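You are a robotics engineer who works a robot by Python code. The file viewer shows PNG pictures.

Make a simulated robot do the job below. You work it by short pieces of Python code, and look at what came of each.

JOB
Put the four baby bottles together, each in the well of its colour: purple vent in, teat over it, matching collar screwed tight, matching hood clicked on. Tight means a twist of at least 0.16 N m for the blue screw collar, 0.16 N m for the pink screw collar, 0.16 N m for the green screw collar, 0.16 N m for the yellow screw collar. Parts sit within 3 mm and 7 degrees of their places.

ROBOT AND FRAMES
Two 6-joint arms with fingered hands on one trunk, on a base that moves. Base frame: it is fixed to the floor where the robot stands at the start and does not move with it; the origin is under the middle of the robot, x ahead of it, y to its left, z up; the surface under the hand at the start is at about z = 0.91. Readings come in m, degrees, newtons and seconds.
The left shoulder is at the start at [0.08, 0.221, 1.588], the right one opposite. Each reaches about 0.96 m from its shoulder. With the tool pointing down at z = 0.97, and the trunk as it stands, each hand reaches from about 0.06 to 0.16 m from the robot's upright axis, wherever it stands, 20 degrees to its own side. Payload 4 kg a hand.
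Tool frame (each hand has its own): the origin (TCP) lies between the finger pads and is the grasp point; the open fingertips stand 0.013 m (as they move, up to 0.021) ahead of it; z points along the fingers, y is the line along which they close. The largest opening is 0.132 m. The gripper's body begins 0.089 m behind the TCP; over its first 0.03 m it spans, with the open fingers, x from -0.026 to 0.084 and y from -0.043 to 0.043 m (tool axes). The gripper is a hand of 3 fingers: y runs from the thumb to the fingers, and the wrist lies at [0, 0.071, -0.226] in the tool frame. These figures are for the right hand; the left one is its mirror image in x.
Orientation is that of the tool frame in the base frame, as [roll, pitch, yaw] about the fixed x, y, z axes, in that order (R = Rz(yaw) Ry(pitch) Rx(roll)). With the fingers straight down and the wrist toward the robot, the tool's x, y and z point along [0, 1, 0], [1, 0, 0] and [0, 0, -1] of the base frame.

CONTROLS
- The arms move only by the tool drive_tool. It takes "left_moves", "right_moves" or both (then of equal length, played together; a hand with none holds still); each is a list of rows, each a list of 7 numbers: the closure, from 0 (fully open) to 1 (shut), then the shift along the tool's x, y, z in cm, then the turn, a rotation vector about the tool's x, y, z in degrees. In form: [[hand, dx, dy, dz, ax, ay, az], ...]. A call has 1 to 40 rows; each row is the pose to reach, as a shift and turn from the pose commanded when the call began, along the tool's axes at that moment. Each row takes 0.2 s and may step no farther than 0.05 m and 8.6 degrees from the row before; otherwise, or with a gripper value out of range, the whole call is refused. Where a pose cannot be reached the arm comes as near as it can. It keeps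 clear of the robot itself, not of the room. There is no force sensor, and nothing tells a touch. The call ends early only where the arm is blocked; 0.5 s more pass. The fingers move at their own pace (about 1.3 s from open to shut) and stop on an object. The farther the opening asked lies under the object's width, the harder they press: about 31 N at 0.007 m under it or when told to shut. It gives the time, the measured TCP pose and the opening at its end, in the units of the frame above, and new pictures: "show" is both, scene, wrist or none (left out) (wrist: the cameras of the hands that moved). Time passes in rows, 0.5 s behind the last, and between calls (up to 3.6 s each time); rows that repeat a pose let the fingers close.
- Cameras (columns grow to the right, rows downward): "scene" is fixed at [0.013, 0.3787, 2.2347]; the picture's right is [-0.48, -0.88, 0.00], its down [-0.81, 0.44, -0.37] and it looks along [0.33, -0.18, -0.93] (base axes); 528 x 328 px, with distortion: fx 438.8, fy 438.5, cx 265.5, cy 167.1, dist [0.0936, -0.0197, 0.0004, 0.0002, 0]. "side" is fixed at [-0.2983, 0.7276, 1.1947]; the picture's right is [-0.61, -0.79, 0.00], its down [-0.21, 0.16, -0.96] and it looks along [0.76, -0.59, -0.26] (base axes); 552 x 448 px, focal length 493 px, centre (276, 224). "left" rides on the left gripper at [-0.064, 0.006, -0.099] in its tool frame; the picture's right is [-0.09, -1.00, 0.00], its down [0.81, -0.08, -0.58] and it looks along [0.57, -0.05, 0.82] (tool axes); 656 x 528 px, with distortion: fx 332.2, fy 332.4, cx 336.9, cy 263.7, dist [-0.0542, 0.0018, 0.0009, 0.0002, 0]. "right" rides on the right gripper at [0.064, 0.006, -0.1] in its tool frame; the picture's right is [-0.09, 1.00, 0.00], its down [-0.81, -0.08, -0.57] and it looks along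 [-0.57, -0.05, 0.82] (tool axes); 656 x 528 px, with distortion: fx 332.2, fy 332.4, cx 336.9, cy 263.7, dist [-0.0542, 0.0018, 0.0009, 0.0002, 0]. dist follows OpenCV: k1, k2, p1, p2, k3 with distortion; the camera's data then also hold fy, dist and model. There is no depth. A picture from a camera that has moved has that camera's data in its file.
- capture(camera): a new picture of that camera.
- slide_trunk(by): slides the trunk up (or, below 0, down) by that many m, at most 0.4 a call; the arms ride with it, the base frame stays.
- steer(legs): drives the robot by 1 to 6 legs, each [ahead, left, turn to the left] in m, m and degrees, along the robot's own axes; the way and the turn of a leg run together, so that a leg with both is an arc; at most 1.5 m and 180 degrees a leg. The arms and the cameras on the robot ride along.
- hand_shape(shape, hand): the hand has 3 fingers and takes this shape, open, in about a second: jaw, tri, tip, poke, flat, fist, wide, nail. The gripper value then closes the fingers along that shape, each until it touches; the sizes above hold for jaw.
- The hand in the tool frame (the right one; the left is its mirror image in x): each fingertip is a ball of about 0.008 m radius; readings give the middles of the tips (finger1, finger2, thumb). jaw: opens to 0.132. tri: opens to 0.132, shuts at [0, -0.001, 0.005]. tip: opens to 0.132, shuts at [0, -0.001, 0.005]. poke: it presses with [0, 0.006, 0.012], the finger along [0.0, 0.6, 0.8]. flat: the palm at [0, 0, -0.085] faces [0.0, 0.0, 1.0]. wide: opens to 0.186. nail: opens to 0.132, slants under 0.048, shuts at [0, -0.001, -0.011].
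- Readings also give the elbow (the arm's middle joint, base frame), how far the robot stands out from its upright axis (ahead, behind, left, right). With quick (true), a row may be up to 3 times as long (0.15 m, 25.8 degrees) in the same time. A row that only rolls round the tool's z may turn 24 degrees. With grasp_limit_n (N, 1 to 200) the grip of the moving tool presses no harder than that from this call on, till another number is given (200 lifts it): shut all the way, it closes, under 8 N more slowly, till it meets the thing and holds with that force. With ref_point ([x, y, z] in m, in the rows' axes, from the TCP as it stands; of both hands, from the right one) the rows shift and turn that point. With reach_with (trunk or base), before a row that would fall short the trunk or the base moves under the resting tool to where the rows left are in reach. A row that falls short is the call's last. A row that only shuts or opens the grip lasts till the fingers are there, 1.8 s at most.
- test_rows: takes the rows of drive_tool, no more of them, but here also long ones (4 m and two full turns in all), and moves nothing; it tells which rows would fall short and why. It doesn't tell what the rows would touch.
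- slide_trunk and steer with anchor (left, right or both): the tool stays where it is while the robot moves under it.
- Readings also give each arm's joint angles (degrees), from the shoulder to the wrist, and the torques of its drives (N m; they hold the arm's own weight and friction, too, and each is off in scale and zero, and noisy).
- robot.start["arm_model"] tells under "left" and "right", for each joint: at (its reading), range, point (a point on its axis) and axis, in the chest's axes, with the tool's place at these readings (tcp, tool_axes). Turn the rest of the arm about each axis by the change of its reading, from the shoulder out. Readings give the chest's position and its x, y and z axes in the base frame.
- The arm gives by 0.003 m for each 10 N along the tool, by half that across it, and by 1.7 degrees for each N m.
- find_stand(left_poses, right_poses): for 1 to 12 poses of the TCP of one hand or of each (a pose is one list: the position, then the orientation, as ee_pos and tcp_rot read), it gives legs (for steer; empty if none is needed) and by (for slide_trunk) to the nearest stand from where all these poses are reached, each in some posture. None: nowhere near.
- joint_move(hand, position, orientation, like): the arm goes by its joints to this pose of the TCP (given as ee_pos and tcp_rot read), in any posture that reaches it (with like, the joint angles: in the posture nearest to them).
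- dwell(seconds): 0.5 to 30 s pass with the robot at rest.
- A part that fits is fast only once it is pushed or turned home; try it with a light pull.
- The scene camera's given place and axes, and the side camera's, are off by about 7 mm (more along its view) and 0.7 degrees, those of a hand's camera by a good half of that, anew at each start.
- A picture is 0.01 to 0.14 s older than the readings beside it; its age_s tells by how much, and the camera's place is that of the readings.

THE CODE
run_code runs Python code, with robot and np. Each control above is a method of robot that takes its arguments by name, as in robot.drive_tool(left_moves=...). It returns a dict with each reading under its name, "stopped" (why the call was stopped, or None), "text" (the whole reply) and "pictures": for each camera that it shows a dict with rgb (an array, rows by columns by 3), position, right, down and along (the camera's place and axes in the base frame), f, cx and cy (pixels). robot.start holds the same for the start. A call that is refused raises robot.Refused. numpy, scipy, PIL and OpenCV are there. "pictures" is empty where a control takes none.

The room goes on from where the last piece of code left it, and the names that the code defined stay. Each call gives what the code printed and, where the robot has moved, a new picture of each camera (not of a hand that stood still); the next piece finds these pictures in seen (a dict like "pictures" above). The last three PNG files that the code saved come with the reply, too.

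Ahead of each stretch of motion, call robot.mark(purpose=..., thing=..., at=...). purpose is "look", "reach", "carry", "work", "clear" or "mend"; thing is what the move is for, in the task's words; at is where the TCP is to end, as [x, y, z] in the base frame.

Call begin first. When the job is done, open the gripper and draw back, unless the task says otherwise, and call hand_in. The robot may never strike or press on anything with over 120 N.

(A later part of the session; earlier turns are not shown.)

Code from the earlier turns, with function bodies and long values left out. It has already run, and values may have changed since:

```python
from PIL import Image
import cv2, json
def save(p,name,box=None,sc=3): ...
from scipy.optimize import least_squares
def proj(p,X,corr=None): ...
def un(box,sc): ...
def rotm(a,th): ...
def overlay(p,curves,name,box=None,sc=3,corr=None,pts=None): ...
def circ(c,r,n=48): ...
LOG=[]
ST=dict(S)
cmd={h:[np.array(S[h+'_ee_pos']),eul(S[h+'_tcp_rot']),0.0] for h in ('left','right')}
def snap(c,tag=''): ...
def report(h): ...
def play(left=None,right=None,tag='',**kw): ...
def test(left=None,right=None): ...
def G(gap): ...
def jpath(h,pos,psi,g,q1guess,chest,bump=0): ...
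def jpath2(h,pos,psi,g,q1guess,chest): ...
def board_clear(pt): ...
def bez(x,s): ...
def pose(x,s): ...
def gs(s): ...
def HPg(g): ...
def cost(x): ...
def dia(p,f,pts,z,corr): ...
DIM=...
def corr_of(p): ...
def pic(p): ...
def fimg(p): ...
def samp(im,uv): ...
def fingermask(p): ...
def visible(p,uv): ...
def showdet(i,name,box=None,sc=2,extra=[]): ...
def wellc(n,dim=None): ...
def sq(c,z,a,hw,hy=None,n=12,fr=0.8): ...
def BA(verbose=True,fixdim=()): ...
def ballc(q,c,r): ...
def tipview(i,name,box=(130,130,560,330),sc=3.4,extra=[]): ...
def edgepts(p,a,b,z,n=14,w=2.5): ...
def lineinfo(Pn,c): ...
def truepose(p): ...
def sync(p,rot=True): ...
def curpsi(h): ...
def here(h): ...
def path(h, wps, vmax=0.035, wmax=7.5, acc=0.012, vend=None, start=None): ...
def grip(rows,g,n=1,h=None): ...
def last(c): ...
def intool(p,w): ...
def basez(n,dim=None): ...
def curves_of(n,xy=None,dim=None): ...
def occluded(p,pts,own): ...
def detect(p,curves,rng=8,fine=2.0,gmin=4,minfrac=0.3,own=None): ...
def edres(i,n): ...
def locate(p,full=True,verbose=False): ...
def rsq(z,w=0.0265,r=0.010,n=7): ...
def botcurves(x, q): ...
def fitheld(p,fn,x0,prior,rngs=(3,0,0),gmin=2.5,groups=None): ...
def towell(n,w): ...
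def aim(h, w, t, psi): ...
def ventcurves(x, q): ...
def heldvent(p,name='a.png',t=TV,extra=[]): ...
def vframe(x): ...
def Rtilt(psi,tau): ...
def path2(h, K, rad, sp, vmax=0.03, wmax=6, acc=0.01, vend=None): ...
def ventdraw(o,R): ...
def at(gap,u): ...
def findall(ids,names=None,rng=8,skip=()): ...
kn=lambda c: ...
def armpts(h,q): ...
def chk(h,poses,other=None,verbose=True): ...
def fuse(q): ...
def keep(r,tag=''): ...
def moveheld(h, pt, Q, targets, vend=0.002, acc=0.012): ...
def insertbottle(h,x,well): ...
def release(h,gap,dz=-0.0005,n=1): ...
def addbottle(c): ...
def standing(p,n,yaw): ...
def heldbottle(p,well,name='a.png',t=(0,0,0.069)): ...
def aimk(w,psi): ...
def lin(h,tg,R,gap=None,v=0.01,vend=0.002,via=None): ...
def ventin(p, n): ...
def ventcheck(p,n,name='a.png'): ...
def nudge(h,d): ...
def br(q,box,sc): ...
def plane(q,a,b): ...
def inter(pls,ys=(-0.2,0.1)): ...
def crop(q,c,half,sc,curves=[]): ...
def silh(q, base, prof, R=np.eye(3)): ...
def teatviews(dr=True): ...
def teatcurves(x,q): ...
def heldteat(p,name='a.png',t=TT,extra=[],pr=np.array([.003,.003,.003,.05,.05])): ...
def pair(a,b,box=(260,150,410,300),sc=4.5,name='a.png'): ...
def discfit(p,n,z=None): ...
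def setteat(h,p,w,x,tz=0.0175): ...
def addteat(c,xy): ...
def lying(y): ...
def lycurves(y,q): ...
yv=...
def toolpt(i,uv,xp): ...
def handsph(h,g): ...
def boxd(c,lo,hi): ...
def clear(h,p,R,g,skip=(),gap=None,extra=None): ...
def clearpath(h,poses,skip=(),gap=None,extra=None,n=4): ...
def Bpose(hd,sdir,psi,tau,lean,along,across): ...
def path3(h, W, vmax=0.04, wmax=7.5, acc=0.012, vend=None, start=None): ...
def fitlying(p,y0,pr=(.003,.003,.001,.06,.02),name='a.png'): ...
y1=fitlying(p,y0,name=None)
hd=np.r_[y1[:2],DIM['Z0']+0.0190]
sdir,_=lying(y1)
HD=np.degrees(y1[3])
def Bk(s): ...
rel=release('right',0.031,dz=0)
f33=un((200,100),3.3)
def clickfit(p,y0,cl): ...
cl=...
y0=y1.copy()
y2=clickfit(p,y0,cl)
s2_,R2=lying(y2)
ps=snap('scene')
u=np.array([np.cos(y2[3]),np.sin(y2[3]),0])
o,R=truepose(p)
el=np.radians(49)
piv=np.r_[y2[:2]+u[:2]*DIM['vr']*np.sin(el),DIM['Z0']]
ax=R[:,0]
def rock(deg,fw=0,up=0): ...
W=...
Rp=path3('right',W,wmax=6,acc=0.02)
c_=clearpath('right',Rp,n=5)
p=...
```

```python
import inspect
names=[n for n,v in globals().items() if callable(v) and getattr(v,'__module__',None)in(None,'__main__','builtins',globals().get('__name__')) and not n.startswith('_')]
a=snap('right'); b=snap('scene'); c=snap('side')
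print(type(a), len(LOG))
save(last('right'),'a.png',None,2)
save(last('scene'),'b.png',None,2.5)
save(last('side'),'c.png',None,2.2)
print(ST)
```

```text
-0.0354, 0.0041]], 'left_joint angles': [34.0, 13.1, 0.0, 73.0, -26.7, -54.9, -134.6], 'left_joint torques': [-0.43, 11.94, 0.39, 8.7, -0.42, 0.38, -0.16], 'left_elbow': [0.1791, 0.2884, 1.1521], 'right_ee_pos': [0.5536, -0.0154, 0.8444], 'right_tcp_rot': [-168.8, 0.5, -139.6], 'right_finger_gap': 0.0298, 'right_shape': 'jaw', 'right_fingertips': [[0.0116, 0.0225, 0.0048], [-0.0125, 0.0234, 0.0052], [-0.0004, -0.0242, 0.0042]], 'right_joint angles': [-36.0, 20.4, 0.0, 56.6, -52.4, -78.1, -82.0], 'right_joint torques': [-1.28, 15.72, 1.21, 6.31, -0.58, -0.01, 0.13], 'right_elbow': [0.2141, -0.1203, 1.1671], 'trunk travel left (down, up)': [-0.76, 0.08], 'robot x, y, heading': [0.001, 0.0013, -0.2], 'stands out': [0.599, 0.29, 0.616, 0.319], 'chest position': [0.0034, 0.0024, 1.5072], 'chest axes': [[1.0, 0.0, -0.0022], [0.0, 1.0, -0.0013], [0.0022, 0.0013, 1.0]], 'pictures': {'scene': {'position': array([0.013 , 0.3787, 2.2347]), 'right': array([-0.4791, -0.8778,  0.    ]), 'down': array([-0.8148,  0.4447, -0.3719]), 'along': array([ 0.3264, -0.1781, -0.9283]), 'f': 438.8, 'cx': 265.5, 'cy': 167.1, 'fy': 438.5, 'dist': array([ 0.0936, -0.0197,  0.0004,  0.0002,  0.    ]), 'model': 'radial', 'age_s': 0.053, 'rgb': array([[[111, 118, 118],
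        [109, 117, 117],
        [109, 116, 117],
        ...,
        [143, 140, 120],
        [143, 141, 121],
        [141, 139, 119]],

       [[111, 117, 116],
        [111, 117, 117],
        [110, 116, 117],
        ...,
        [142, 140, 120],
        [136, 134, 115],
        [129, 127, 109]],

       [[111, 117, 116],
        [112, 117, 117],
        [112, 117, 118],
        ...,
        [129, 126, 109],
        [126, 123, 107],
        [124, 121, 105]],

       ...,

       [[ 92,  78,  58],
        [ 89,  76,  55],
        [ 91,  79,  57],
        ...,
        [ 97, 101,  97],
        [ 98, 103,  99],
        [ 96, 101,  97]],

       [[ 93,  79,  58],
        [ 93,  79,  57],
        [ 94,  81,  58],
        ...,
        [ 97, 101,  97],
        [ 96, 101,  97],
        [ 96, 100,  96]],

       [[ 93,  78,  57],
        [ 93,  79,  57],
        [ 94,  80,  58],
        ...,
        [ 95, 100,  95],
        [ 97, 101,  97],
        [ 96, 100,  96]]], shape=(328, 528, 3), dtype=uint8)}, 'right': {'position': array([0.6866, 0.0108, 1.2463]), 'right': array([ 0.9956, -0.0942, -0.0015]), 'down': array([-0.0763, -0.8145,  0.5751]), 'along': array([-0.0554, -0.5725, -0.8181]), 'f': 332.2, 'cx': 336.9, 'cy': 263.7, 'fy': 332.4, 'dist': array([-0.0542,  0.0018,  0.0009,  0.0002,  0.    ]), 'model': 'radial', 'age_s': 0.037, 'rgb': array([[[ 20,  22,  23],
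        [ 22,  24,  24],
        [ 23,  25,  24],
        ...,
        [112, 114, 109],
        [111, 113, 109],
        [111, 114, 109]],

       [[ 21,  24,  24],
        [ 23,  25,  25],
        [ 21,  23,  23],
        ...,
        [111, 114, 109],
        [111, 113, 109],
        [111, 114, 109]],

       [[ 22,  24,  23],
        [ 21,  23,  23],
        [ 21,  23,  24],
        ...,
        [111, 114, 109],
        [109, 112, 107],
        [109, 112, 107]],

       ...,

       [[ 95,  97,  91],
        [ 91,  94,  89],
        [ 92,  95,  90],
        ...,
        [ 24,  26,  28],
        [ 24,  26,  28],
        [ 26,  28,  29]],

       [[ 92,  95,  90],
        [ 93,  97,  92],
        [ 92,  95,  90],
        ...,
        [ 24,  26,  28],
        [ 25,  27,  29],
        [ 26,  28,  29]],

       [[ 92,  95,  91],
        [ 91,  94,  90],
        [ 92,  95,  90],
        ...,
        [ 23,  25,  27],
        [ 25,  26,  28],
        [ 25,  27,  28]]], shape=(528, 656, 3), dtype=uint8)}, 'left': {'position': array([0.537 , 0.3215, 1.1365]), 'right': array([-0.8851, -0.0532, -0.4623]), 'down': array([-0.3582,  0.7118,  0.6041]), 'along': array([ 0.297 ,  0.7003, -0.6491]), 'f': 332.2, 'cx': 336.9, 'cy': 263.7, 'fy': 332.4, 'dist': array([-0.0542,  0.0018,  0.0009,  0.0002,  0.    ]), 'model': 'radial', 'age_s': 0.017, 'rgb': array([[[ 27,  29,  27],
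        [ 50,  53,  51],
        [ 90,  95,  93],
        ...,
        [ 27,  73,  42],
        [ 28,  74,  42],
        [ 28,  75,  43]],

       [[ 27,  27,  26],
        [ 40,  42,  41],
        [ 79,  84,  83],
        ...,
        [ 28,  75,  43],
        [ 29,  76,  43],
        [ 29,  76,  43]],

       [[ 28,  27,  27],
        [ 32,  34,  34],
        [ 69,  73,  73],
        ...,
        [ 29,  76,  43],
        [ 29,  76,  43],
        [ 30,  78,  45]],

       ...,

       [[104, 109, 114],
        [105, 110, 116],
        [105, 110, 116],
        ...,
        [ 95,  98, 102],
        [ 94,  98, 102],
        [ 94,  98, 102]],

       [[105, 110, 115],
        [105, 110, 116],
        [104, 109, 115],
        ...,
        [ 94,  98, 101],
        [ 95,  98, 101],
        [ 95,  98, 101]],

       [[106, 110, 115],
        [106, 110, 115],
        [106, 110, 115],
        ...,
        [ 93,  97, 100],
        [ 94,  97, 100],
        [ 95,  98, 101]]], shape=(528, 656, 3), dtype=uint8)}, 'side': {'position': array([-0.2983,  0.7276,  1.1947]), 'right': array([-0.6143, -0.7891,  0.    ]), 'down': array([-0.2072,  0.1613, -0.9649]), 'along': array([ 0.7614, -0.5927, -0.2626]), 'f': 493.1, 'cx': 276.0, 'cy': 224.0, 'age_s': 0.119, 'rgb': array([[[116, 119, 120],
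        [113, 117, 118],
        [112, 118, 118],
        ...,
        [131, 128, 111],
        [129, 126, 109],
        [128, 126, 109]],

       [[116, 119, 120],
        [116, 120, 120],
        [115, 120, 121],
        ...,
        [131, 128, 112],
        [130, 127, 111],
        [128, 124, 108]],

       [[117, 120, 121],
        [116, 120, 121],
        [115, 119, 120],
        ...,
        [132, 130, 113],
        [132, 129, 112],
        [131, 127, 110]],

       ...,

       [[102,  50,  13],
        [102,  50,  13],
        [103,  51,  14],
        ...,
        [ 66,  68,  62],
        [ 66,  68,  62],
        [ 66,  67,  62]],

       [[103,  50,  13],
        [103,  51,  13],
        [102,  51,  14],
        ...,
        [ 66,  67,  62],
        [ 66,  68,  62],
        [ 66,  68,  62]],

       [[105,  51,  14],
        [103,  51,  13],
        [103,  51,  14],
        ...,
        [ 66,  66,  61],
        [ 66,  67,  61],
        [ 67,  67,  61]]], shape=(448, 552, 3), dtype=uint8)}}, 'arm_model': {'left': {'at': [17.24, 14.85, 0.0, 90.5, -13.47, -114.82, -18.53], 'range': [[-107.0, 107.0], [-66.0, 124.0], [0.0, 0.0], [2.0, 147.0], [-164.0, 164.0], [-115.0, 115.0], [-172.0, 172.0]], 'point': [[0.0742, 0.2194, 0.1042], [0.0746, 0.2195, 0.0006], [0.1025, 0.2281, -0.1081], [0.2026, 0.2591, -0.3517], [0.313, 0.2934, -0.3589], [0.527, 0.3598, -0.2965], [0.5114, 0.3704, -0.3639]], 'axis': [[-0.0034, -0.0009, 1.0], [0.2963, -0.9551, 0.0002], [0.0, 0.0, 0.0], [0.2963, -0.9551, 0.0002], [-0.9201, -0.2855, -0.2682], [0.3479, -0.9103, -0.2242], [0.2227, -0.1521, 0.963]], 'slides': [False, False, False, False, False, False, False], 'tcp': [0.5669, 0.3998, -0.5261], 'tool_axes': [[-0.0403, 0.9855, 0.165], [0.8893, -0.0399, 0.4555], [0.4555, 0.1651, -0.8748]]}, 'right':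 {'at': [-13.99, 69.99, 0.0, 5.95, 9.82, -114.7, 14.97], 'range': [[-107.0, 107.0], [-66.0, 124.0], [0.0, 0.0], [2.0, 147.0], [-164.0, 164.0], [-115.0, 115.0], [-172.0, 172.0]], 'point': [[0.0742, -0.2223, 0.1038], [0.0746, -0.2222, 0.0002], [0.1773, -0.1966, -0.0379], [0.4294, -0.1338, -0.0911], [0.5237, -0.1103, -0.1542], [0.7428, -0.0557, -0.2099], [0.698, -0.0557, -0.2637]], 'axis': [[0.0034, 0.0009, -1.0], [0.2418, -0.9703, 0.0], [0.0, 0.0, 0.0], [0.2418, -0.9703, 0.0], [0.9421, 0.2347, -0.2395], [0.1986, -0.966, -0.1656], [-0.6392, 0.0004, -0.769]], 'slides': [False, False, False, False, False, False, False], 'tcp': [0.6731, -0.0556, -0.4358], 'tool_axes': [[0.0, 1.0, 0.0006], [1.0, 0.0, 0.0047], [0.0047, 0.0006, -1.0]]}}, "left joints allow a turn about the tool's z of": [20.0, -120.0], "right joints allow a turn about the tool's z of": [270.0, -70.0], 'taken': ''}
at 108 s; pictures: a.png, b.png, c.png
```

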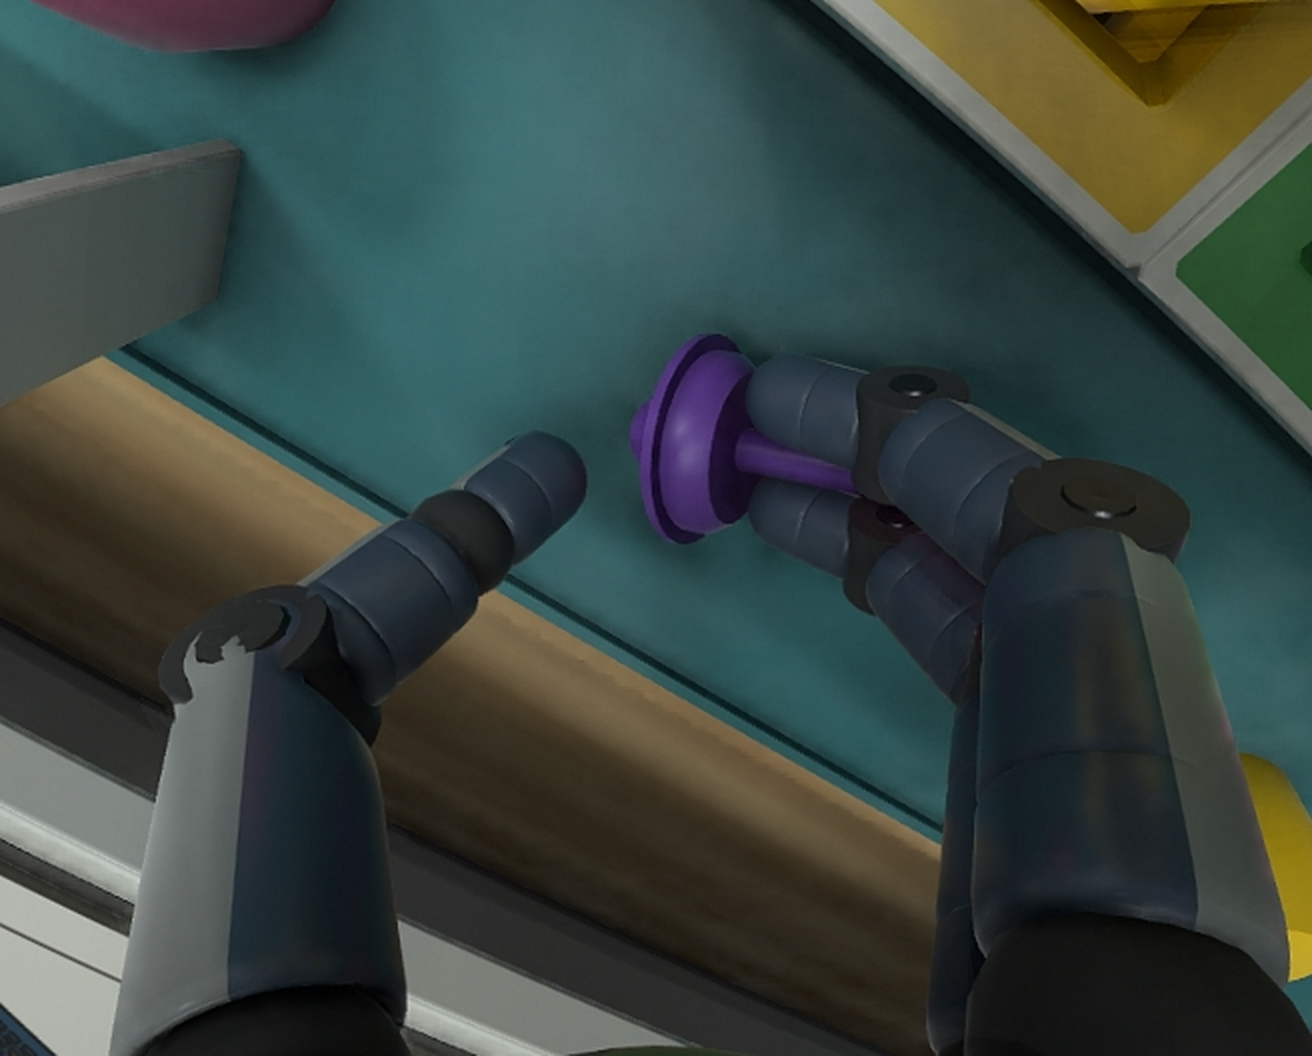

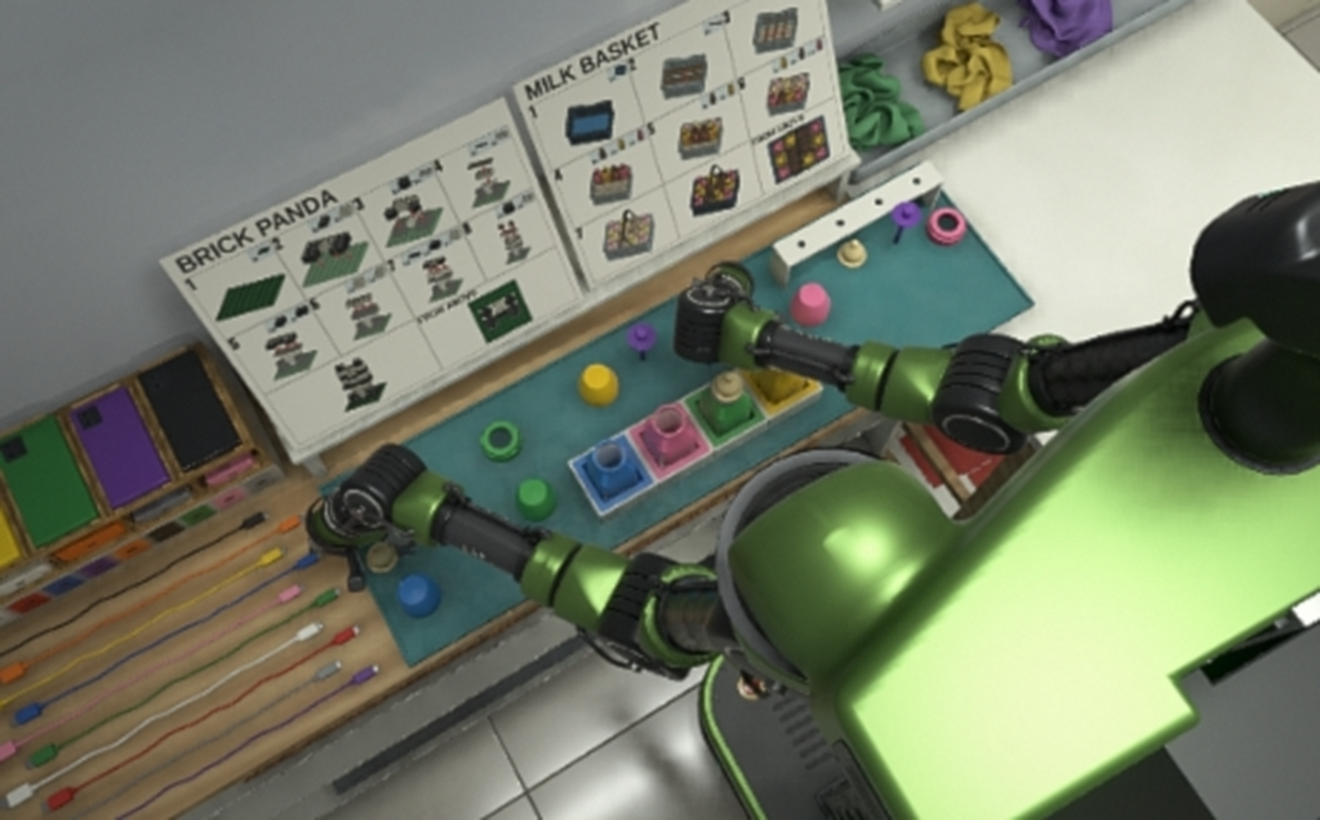

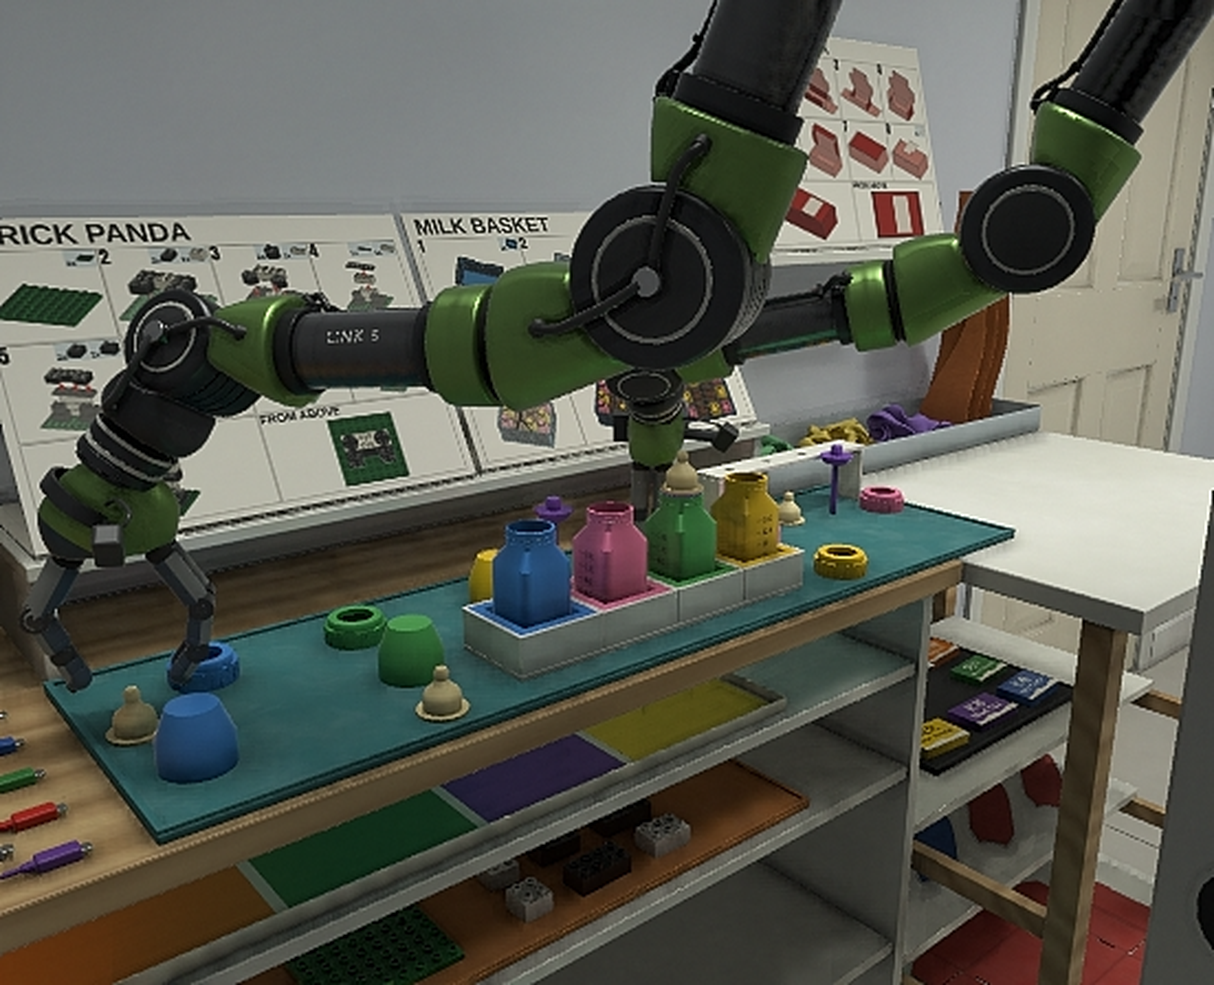

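```python
def tile(ids,box=(230,110,530,330),sc=2.0,cols=2,name='a.png'):
    ims=[]
    for i in ids:
        q=LOG[i]; im=np.clip((q['rgb'][box[1]:box[3],box[0]:box[2]]/255.)**0.75*300,0,255).astype(np.uint8); im=cv2.resize(im,None,fx=sc,fy=sc,interpolation=cv2.INTER_CUBIC)
        cv2.putText(im,'%d %s'%(i,q['tag']),(5,20),0,0.7,(255,255,255),2); ims.append(im)
    while len(ims)%cols: ims.append(0*ims[0])
    Image.fromarray(np.vstack([np.hstack(ims[k:k+cols]) for k in range(0,len(ims),cols)])).save(name)
tile([61,63,64,66,68,72])
for i in [61,63,64,66,68,72]:
    o,R=LOG[i]['right_pose']; print(i,np.round(o,4),np.round(R[:,2],2),LOG[i]['right_tips'])
save(LOG[72],'b.png',(280,140,480,300),6)
```

```text
61 [ 0.6035 -0.0798  0.8747] [ 0.25 -0.15 -0.96] [[0.0118, 0.0238, 0.0059], [-0.0124, 0.0233, 0.005], [0.0003, -0.0251, 0.004]]
63 [ 0.6095 -0.0852  0.8338] [ 0.25 -0.15 -0.96] [[0.0118, 0.0238, 0.0059], [-0.0124, 0.0233, 0.005], [0.0003, -0.0251, 0.004]]
64 [ 0.6094 -0.0852  0.8336] [ 0.25 -0.15 -0.96] [[0.0123, 0.015, 0.0053], [-0.012, 0.0154, 0.0056], [0.0, -0.0219, 0.0042]]
66 [ 0.5726 -0.036   0.8348] [ 0.25 -0.15 -0.96] [[0.0118, 0.0141, 0.0064], [-0.012, 0.0154, 0.0056], [0.0003, -0.0213, 0.0039]]
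68 [ 0.5757 -0.04    0.8344] [-0.23  0.28 -0.93] [[0.0116, 0.0225, 0.0048], [-0.0125, 0.0234, 0.0052], [-0.0004, -0.0242, 0.0042]]
72 [ 0.5536 -0.0158  0.8455] [ 0.13 -0.14 -0.98] [[0.0116, 0.0225, 0.0048], [-0.0125, 0.0234, 0.0052], [-0.0004, -0.0242, 0.0042]]
at 108 s; pictures: a.png, b.png
```

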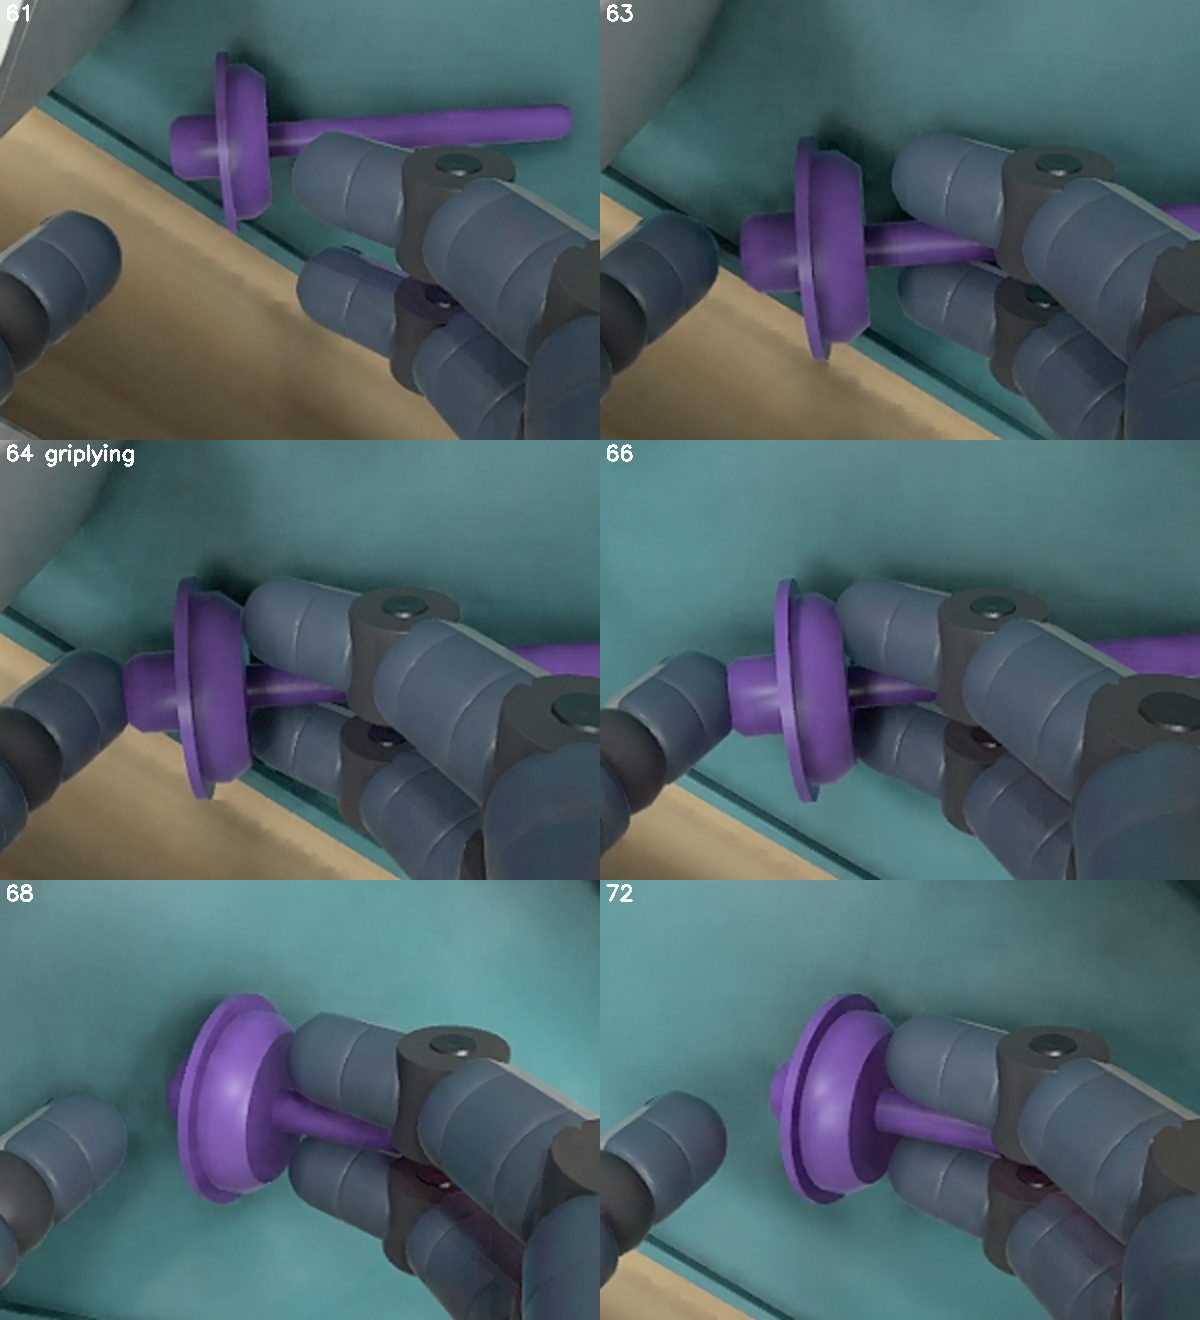

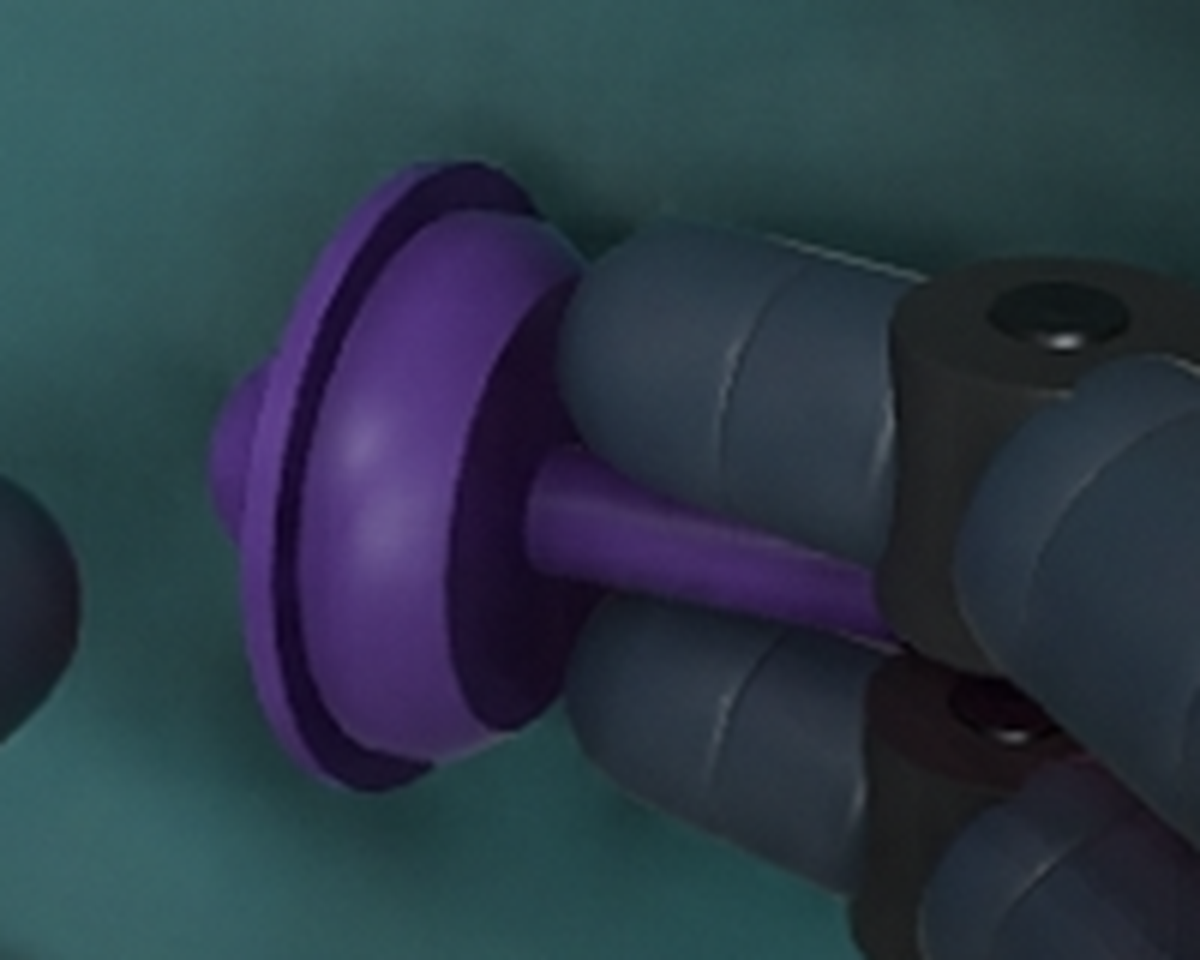

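```python
for i in range(0,52):
    p=LOG[i]
    if p['cam'] in('left','right'): print(i,p['cam'],p['tag'],p[p['cam']+'_tips'],np.round(p[p['cam']+'_pose'][1][:,2],2))
```

```text
1 right start [[0.0117, 0.0742, 0.0045], [-0.0118, 0.0739, 0.0055], [0.0, -0.0748, 0.0042]] [-0. -0. -1.]
2 left start [[-0.0118, 0.0741, 0.0051], [0.0121, 0.074, 0.0047], [0.0, -0.0751, 0.0045]] [ 0.45  0.16 -0.88]
5 right hi [[0.0122, 0.0501, 0.0042], [-0.0123, 0.0505, 0.0051], [0.0001, -0.053, 0.0041]] [-0.  0. -1.]
6 left hi [[-0.0128, 0.0505, 0.0052], [0.0126, 0.0499, 0.0049], [0.0004, -0.051, 0.0049]] [ 0. -0. -1.]
7 left pre1 [[-0.0128, 0.0505, 0.0052], [0.0126, 0.0499, 0.0049], [0.0004, -0.051, 0.0049]] [ 0.01 -0.   -1.  ]
8 right pre1 [[0.0122, 0.0501, 0.0042], [-0.0123, 0.0505, 0.0051], [0.0001, -0.053, 0.0041]] [-0.  0. -1.]
11 right around [[0.0125, 0.0428, 0.0058], [-0.0117, 0.0425, 0.0054], [-0.0002, -0.0436, 0.0032]] [-0. -0. -1.]
12 left around [[-0.0115, 0.043, 0.0053], [0.0124, 0.0431, 0.0046], [-0.0003, -0.0438, 0.0036]] [-0.01 -0.   -1.  ]
13 left gripg [[-0.0121, 0.0336, 0.0049], [0.0119, 0.033, 0.0049], [0.0001, -0.033, 0.0032]] [-0.01 -0.   -1.  ]
14 left overg [[-0.0121, 0.0336, 0.0049], [0.0119, 0.033, 0.0049], [0.0001, -0.033, 0.0032]] [-0.    0.01 -1.  ]
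15 left ing [[-0.0121, 0.0336, 0.0049], [0.0119, 0.033, 0.0049], [0.0001, -0.033, 0.0032]] [ 0.   -0.01 -1.  ]
16 left overv1 [[-0.0114, 0.0372, 0.0053], [0.0121, 0.0375, 0.0055], [0.0004, -0.0381, 0.0048]] [-0.    0.01 -1.  ]
17 left atv1 [[-0.0119, 0.0343, 0.0046], [0.012, 0.034, 0.0046], [0.0, -0.0358, 0.0032]] [ 0. -0. -1.]
19 left gripv1 [[-0.0118, 0.0186, 0.0038], [0.0119, 0.0206, 0.005], [0.0, -0.0195, 0.0025]] [ 0. -0. -1.]
21 left  [[-0.0118, 0.0186, 0.0038], [0.0119, 0.0206, 0.005], [0.0, -0.0195, 0.0025]] [ 0. -0. -1.]
22 left v1over [[-0.0127, 0.0175, 0.0042], [0.0116, 0.0191, 0.005], [0.0, -0.0195, 0.0025]] [ 0.68  0.09 -0.73]
24 left v1in [[-0.0127, 0.0175, 0.0042], [0.0116, 0.0191, 0.005], [0.0, -0.0195, 0.0025]] [ 0.68  0.09 -0.73]
26 left v1rel [[-0.0124, 0.0339, 0.0057], [0.0118, 0.0334, 0.0048], [0.0007, -0.0354, 0.0041]] [ 0.68  0.09 -0.73]
28 right overtA [[0.0123, 0.0326, 0.0053], [-0.0118, 0.033, 0.0055], [-0.0007, -0.0337, 0.0044]] [ 0.   -0.01 -1.  ]
29 left overtA [[-0.0121, 0.0356, 0.0047], [0.0122, 0.0352, 0.0048], [0.0007, -0.0354, 0.0041]] [ 0.01 -0.01 -1.  ]
30 right overb [[0.0123, 0.0326, 0.0053], [-0.0125, 0.0318, 0.0051], [0.0002, -0.0332, 0.0042]] [-0.  0. -1.]
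32 right inb [[0.0123, 0.0326, 0.0053], [-0.0125, 0.0318, 0.0051], [0.0002, -0.0332, 0.0042]] [-0.03 -0.   -1.  ]
33 right overp [[0.0125, 0.0419, 0.0045], [-0.0115, 0.0435, 0.0051], [-0.0003, -0.0443, 0.004]] [-0.  0. -1.]
34 right overp [[0.0122, 0.033, 0.0049], [-0.0115, 0.0328, 0.0052], [0.0003, -0.033, 0.0032]] [-0. -0. -1.]
35 right overv3 [[0.0121, 0.0204, 0.0052], [-0.0118, 0.0194, 0.0062], [0.0003, -0.0211, 0.0038]] [-0.04  0.03 -1.  ]
36 right atv3 [[0.0121, 0.0204, 0.0052], [-0.012, 0.0197, 0.005], [0.0003, -0.0211, 0.0038]] [-0.01  0.01 -1.  ]
37 right  [[0.0121, 0.0204, 0.0052], [-0.012, 0.0197, 0.005], [0.0003, -0.0211, 0.0038]] [-0.01  0.01 -1.  ]
38 right gripv3 [[0.0116, 0.0093, 0.0046], [-0.0115, 0.0104, 0.0054], [-0.0003, -0.0186, 0.0056]] [-0.01  0.02 -1.  ]
39 right gripv3b [[0.0121, 0.0073, 0.0051], [-0.0118, 0.0089, 0.0045], [0.0001, -0.0167, 0.0038]] [-0.01  0.01 -1.  ]
40 right gripv3c [[0.0121, 0.0073, 0.0051], [-0.0118, 0.0089, 0.0045], [0.0001, -0.0167, 0.0038]] [-0.01  0.01 -1.  ]
42 right gripv3d [[0.0121, 0.0073, 0.0051], [-0.0118, 0.0089, 0.0045], [0.0001, -0.0167, 0.0038]] [-0.01  0.01 -1.  ]
43 right  [[0.0121, 0.0073, 0.0051], [-0.0118, 0.0089, 0.0045], [0.0001, -0.0167, 0.0038]] [-0.01  0.01 -1.  ]
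44 right v3over [[0.0116, 0.0026, 0.0052], [-0.0118, 0.0021, 0.0054], [0.0002, -0.0059, 0.0023]] [-0.01  0.01 -1.  ]
46 right overtC [[0.0117, 0.0291, 0.0061], [-0.0121, 0.0286, 0.0061], [-0.0008, -0.0308, 0.0039]] [-0.01 -0.   -1.  ]
47 right attC [[0.0118, 0.0282, 0.0066], [-0.0126, 0.0276, 0.0055], [-0.0007, -0.0291, 0.0042]] [ 0.  0. -1.]
48 right griptC [[0.0123, 0.0186, 0.0061], [-0.0116, 0.0188, 0.0051], [0.0003, -0.0222, 0.0051]] [ 0.  0. -1.]
49 right  [[0.0123, 0.0186, 0.0061], [-0.0116, 0.0188, 0.0051], [0.0003, -0.0222, 0.0051]] [ 0.  0. -1.]
50 right lifttC [[0.0123, 0.0186, 0.0061], [-0.0116, 0.0188, 0.0051], [-0.0002, -0.0213, 0.0036]] [-0.  0. -1.]
51 right  [[0.0123, 0.0186, 0.0061], [-0.0116, 0.0188, 0.0051], [-0.0002, -0.0213, 0.0036]] [-0.  0. -1.]
at 108 s; pictures: none, as the robot has not moved
```

```python
tile([17,19,22,24,36,38,39,43],box=(210,110,470,300),sc=2.3,name='a.png')
tile([26,46,47,48],box=(210,110,470,300),sc=2.3,name='b.png')
```

```text
at 108 s; pictures: a.png, b.png
```

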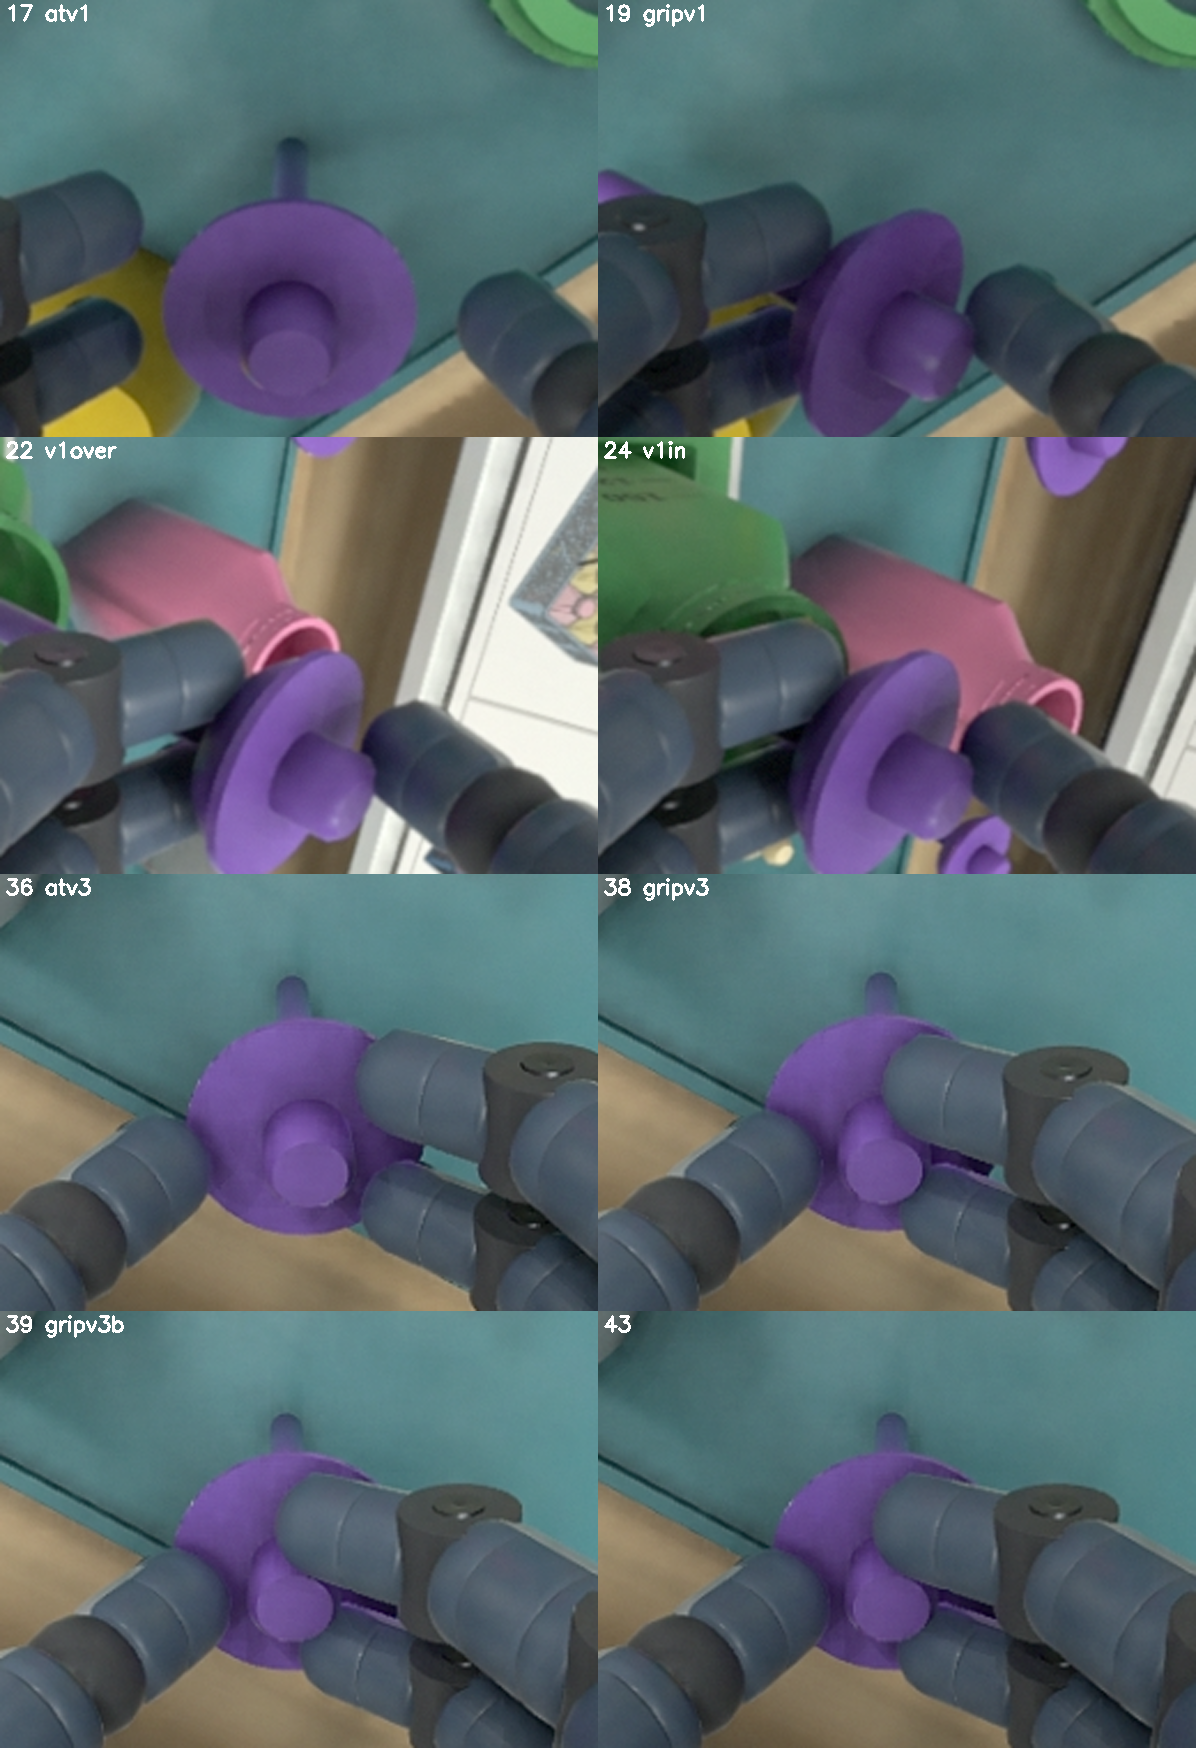

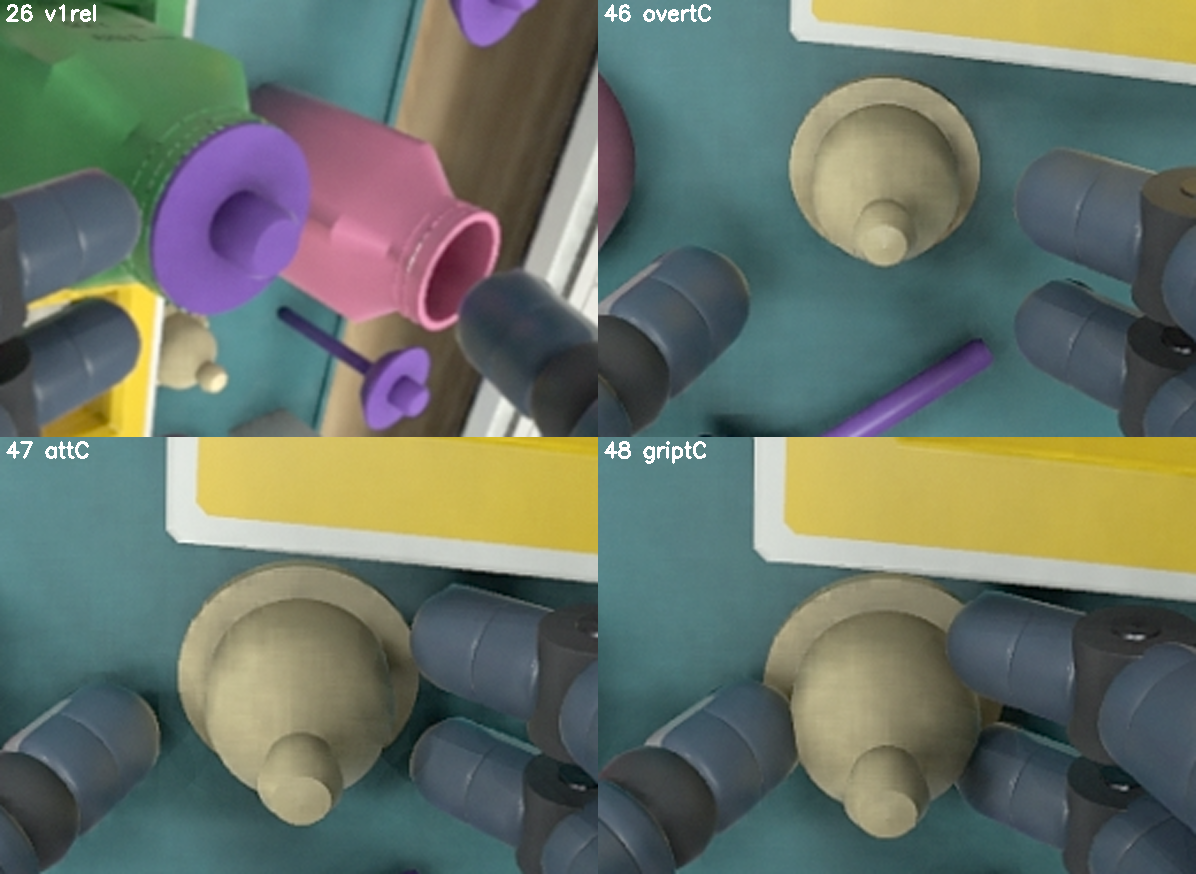

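```python
p=LOG[72]; locate(p,False)
o,R=truepose(p)
hd=o+R@[-0.001,0.0055,0.0176]; sd=R@[0,0.856,-0.518]
y0=np.r_[hd,np.arctan2(sd[1],sd[0]),-np.arcsin(sd[2]),y2[5:]]
print(y2, y0)
def u6(U,V): return np.array([280+(U+.5)/6-.5,140+(V+.5)/6-.5])
cl={'c':{(DIM['vr'],0.0):[u6(*a) for a in [(243,560),(253,640),(290,750),(268,380),(300,295),(350,215),(400,175)]],
         (DIM['vr'],0.002):[u6(*a) for a in [(272,560),(280,660),(315,755),(365,790),(420,772),(290,400),(330,295),(400,200),(460,162),(510,185)]],
         (y2[6],y2[5]):[u6(*a) for a in [(447,560),(452,660),(475,715),(510,730),(550,700),(470,430),(510,335),(560,285)]]},
    's':[u6(570,512),u6(850,580)]}
y3=clickfit(p,y0,cl); s,_=lying(y3); hd_t=intool(p,y3[:3]); s_t=R.T@s
print('head',y3[:3],np.degrees(y3[3:5]),'tool',hd_t,s_t)
tips=np.array(p['right_tips'])
for t in tips:
    r=t-hd_t; a=r@s_t; print('along',round(a,4),'perp',np.round(r-a*s_t,4))
q=pic(p)
overlay(q,lycurves(y3,q)+[ballc(q,o+R@t,r) for t,r in zip(tips,(.008,.008,.009))],'a.png',(250,140,480,300),6);
```

```text
pic 72 PC [0. 0. 0.] [0. 0. 0.] used [] dropped []
right true [ 0.5536 -0.0158  0.8455] off mm [-3.1 -2.   2.6] rot [ 0.22 -0.15  0.11]
[ 0.5691 -0.0306  0.82    2.2656 -0.9094  0.0099  0.0144  0.075 ] [ 0.5532 -0.0135  0.8272  2.2787 -0.3505  0.0099  0.0144  0.075 ]
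[0.3 1.  0.4 0.4 0.5 0.4 0.1 0.1 0.5 0.4 0.1 0.2 1.  0.8 0.  0.6 0.9 0.6 0.5 0.1 0.6 0.1 0.3 0.1 0.1 0.1 1.9]
head [ 0.5528 -0.0132  0.827 ] [130.3702 -19.3177] tool [-0.001   0.006   0.0177] [-0.003   0.8623 -0.5064]
along 0.0207 perp [ 0.0126 -0.0014 -0.0025]
along 0.0213 perp [-0.0115 -0.0011 -0.0017]
along -0.0192 perp [ 0.0005 -0.0137 -0.0233]
at 108 s; pictures: a.png
```

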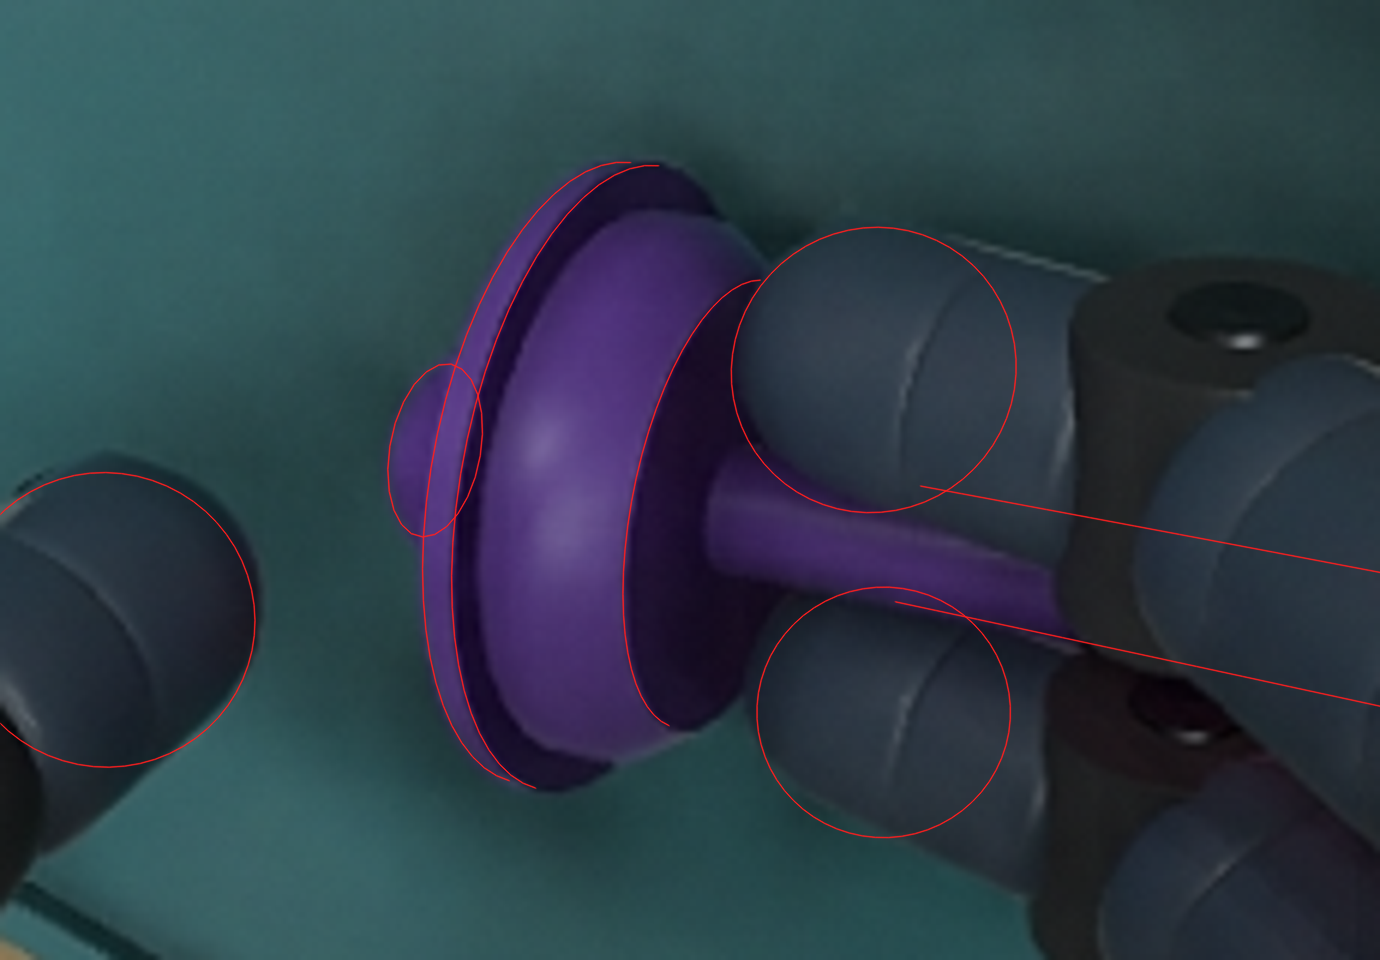

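```python
h='right'
robot.mark(purpose='mend',thing='purple vent',at=[float(v) for v in here(h)+[0,0,-0.0025]])
p0,R0,g0=cmd[h]
rows=[(p0+[0,0,-0.0025],R0,G(0.024)),(p0+[0,0,-0.0025],R0,G(0.010))]
r=play(right=rows,tag='unwedge',grasp_limit_n=5,show='wrist')
print(ST['right_fingertips'])
a=snap('right')
tile([72,len(LOG)-1],box=(230,110,530,330),sc=2.6)
```

```text
right pos [ 0.5538 -0.0151  0.8433] psi 130.30 err mm [-2.9 -1.3  2.8] deg [ 0.25 -0.17  0.12] gap 0.0159 q [-36.0, 20.6, 0.0, 55.8, -52.5, -77.8, -81.5] tq [-0.74, 15.35, 1.19, 5.96, -0.5, 0.22, 0.28]
[[0.0123, 0.0132, 0.0037], [-0.0122, 0.0138, 0.0044], [0.0003, -0.0133, 0.0031]]
at 109 s; pictures: scene, right, side, a.png
```

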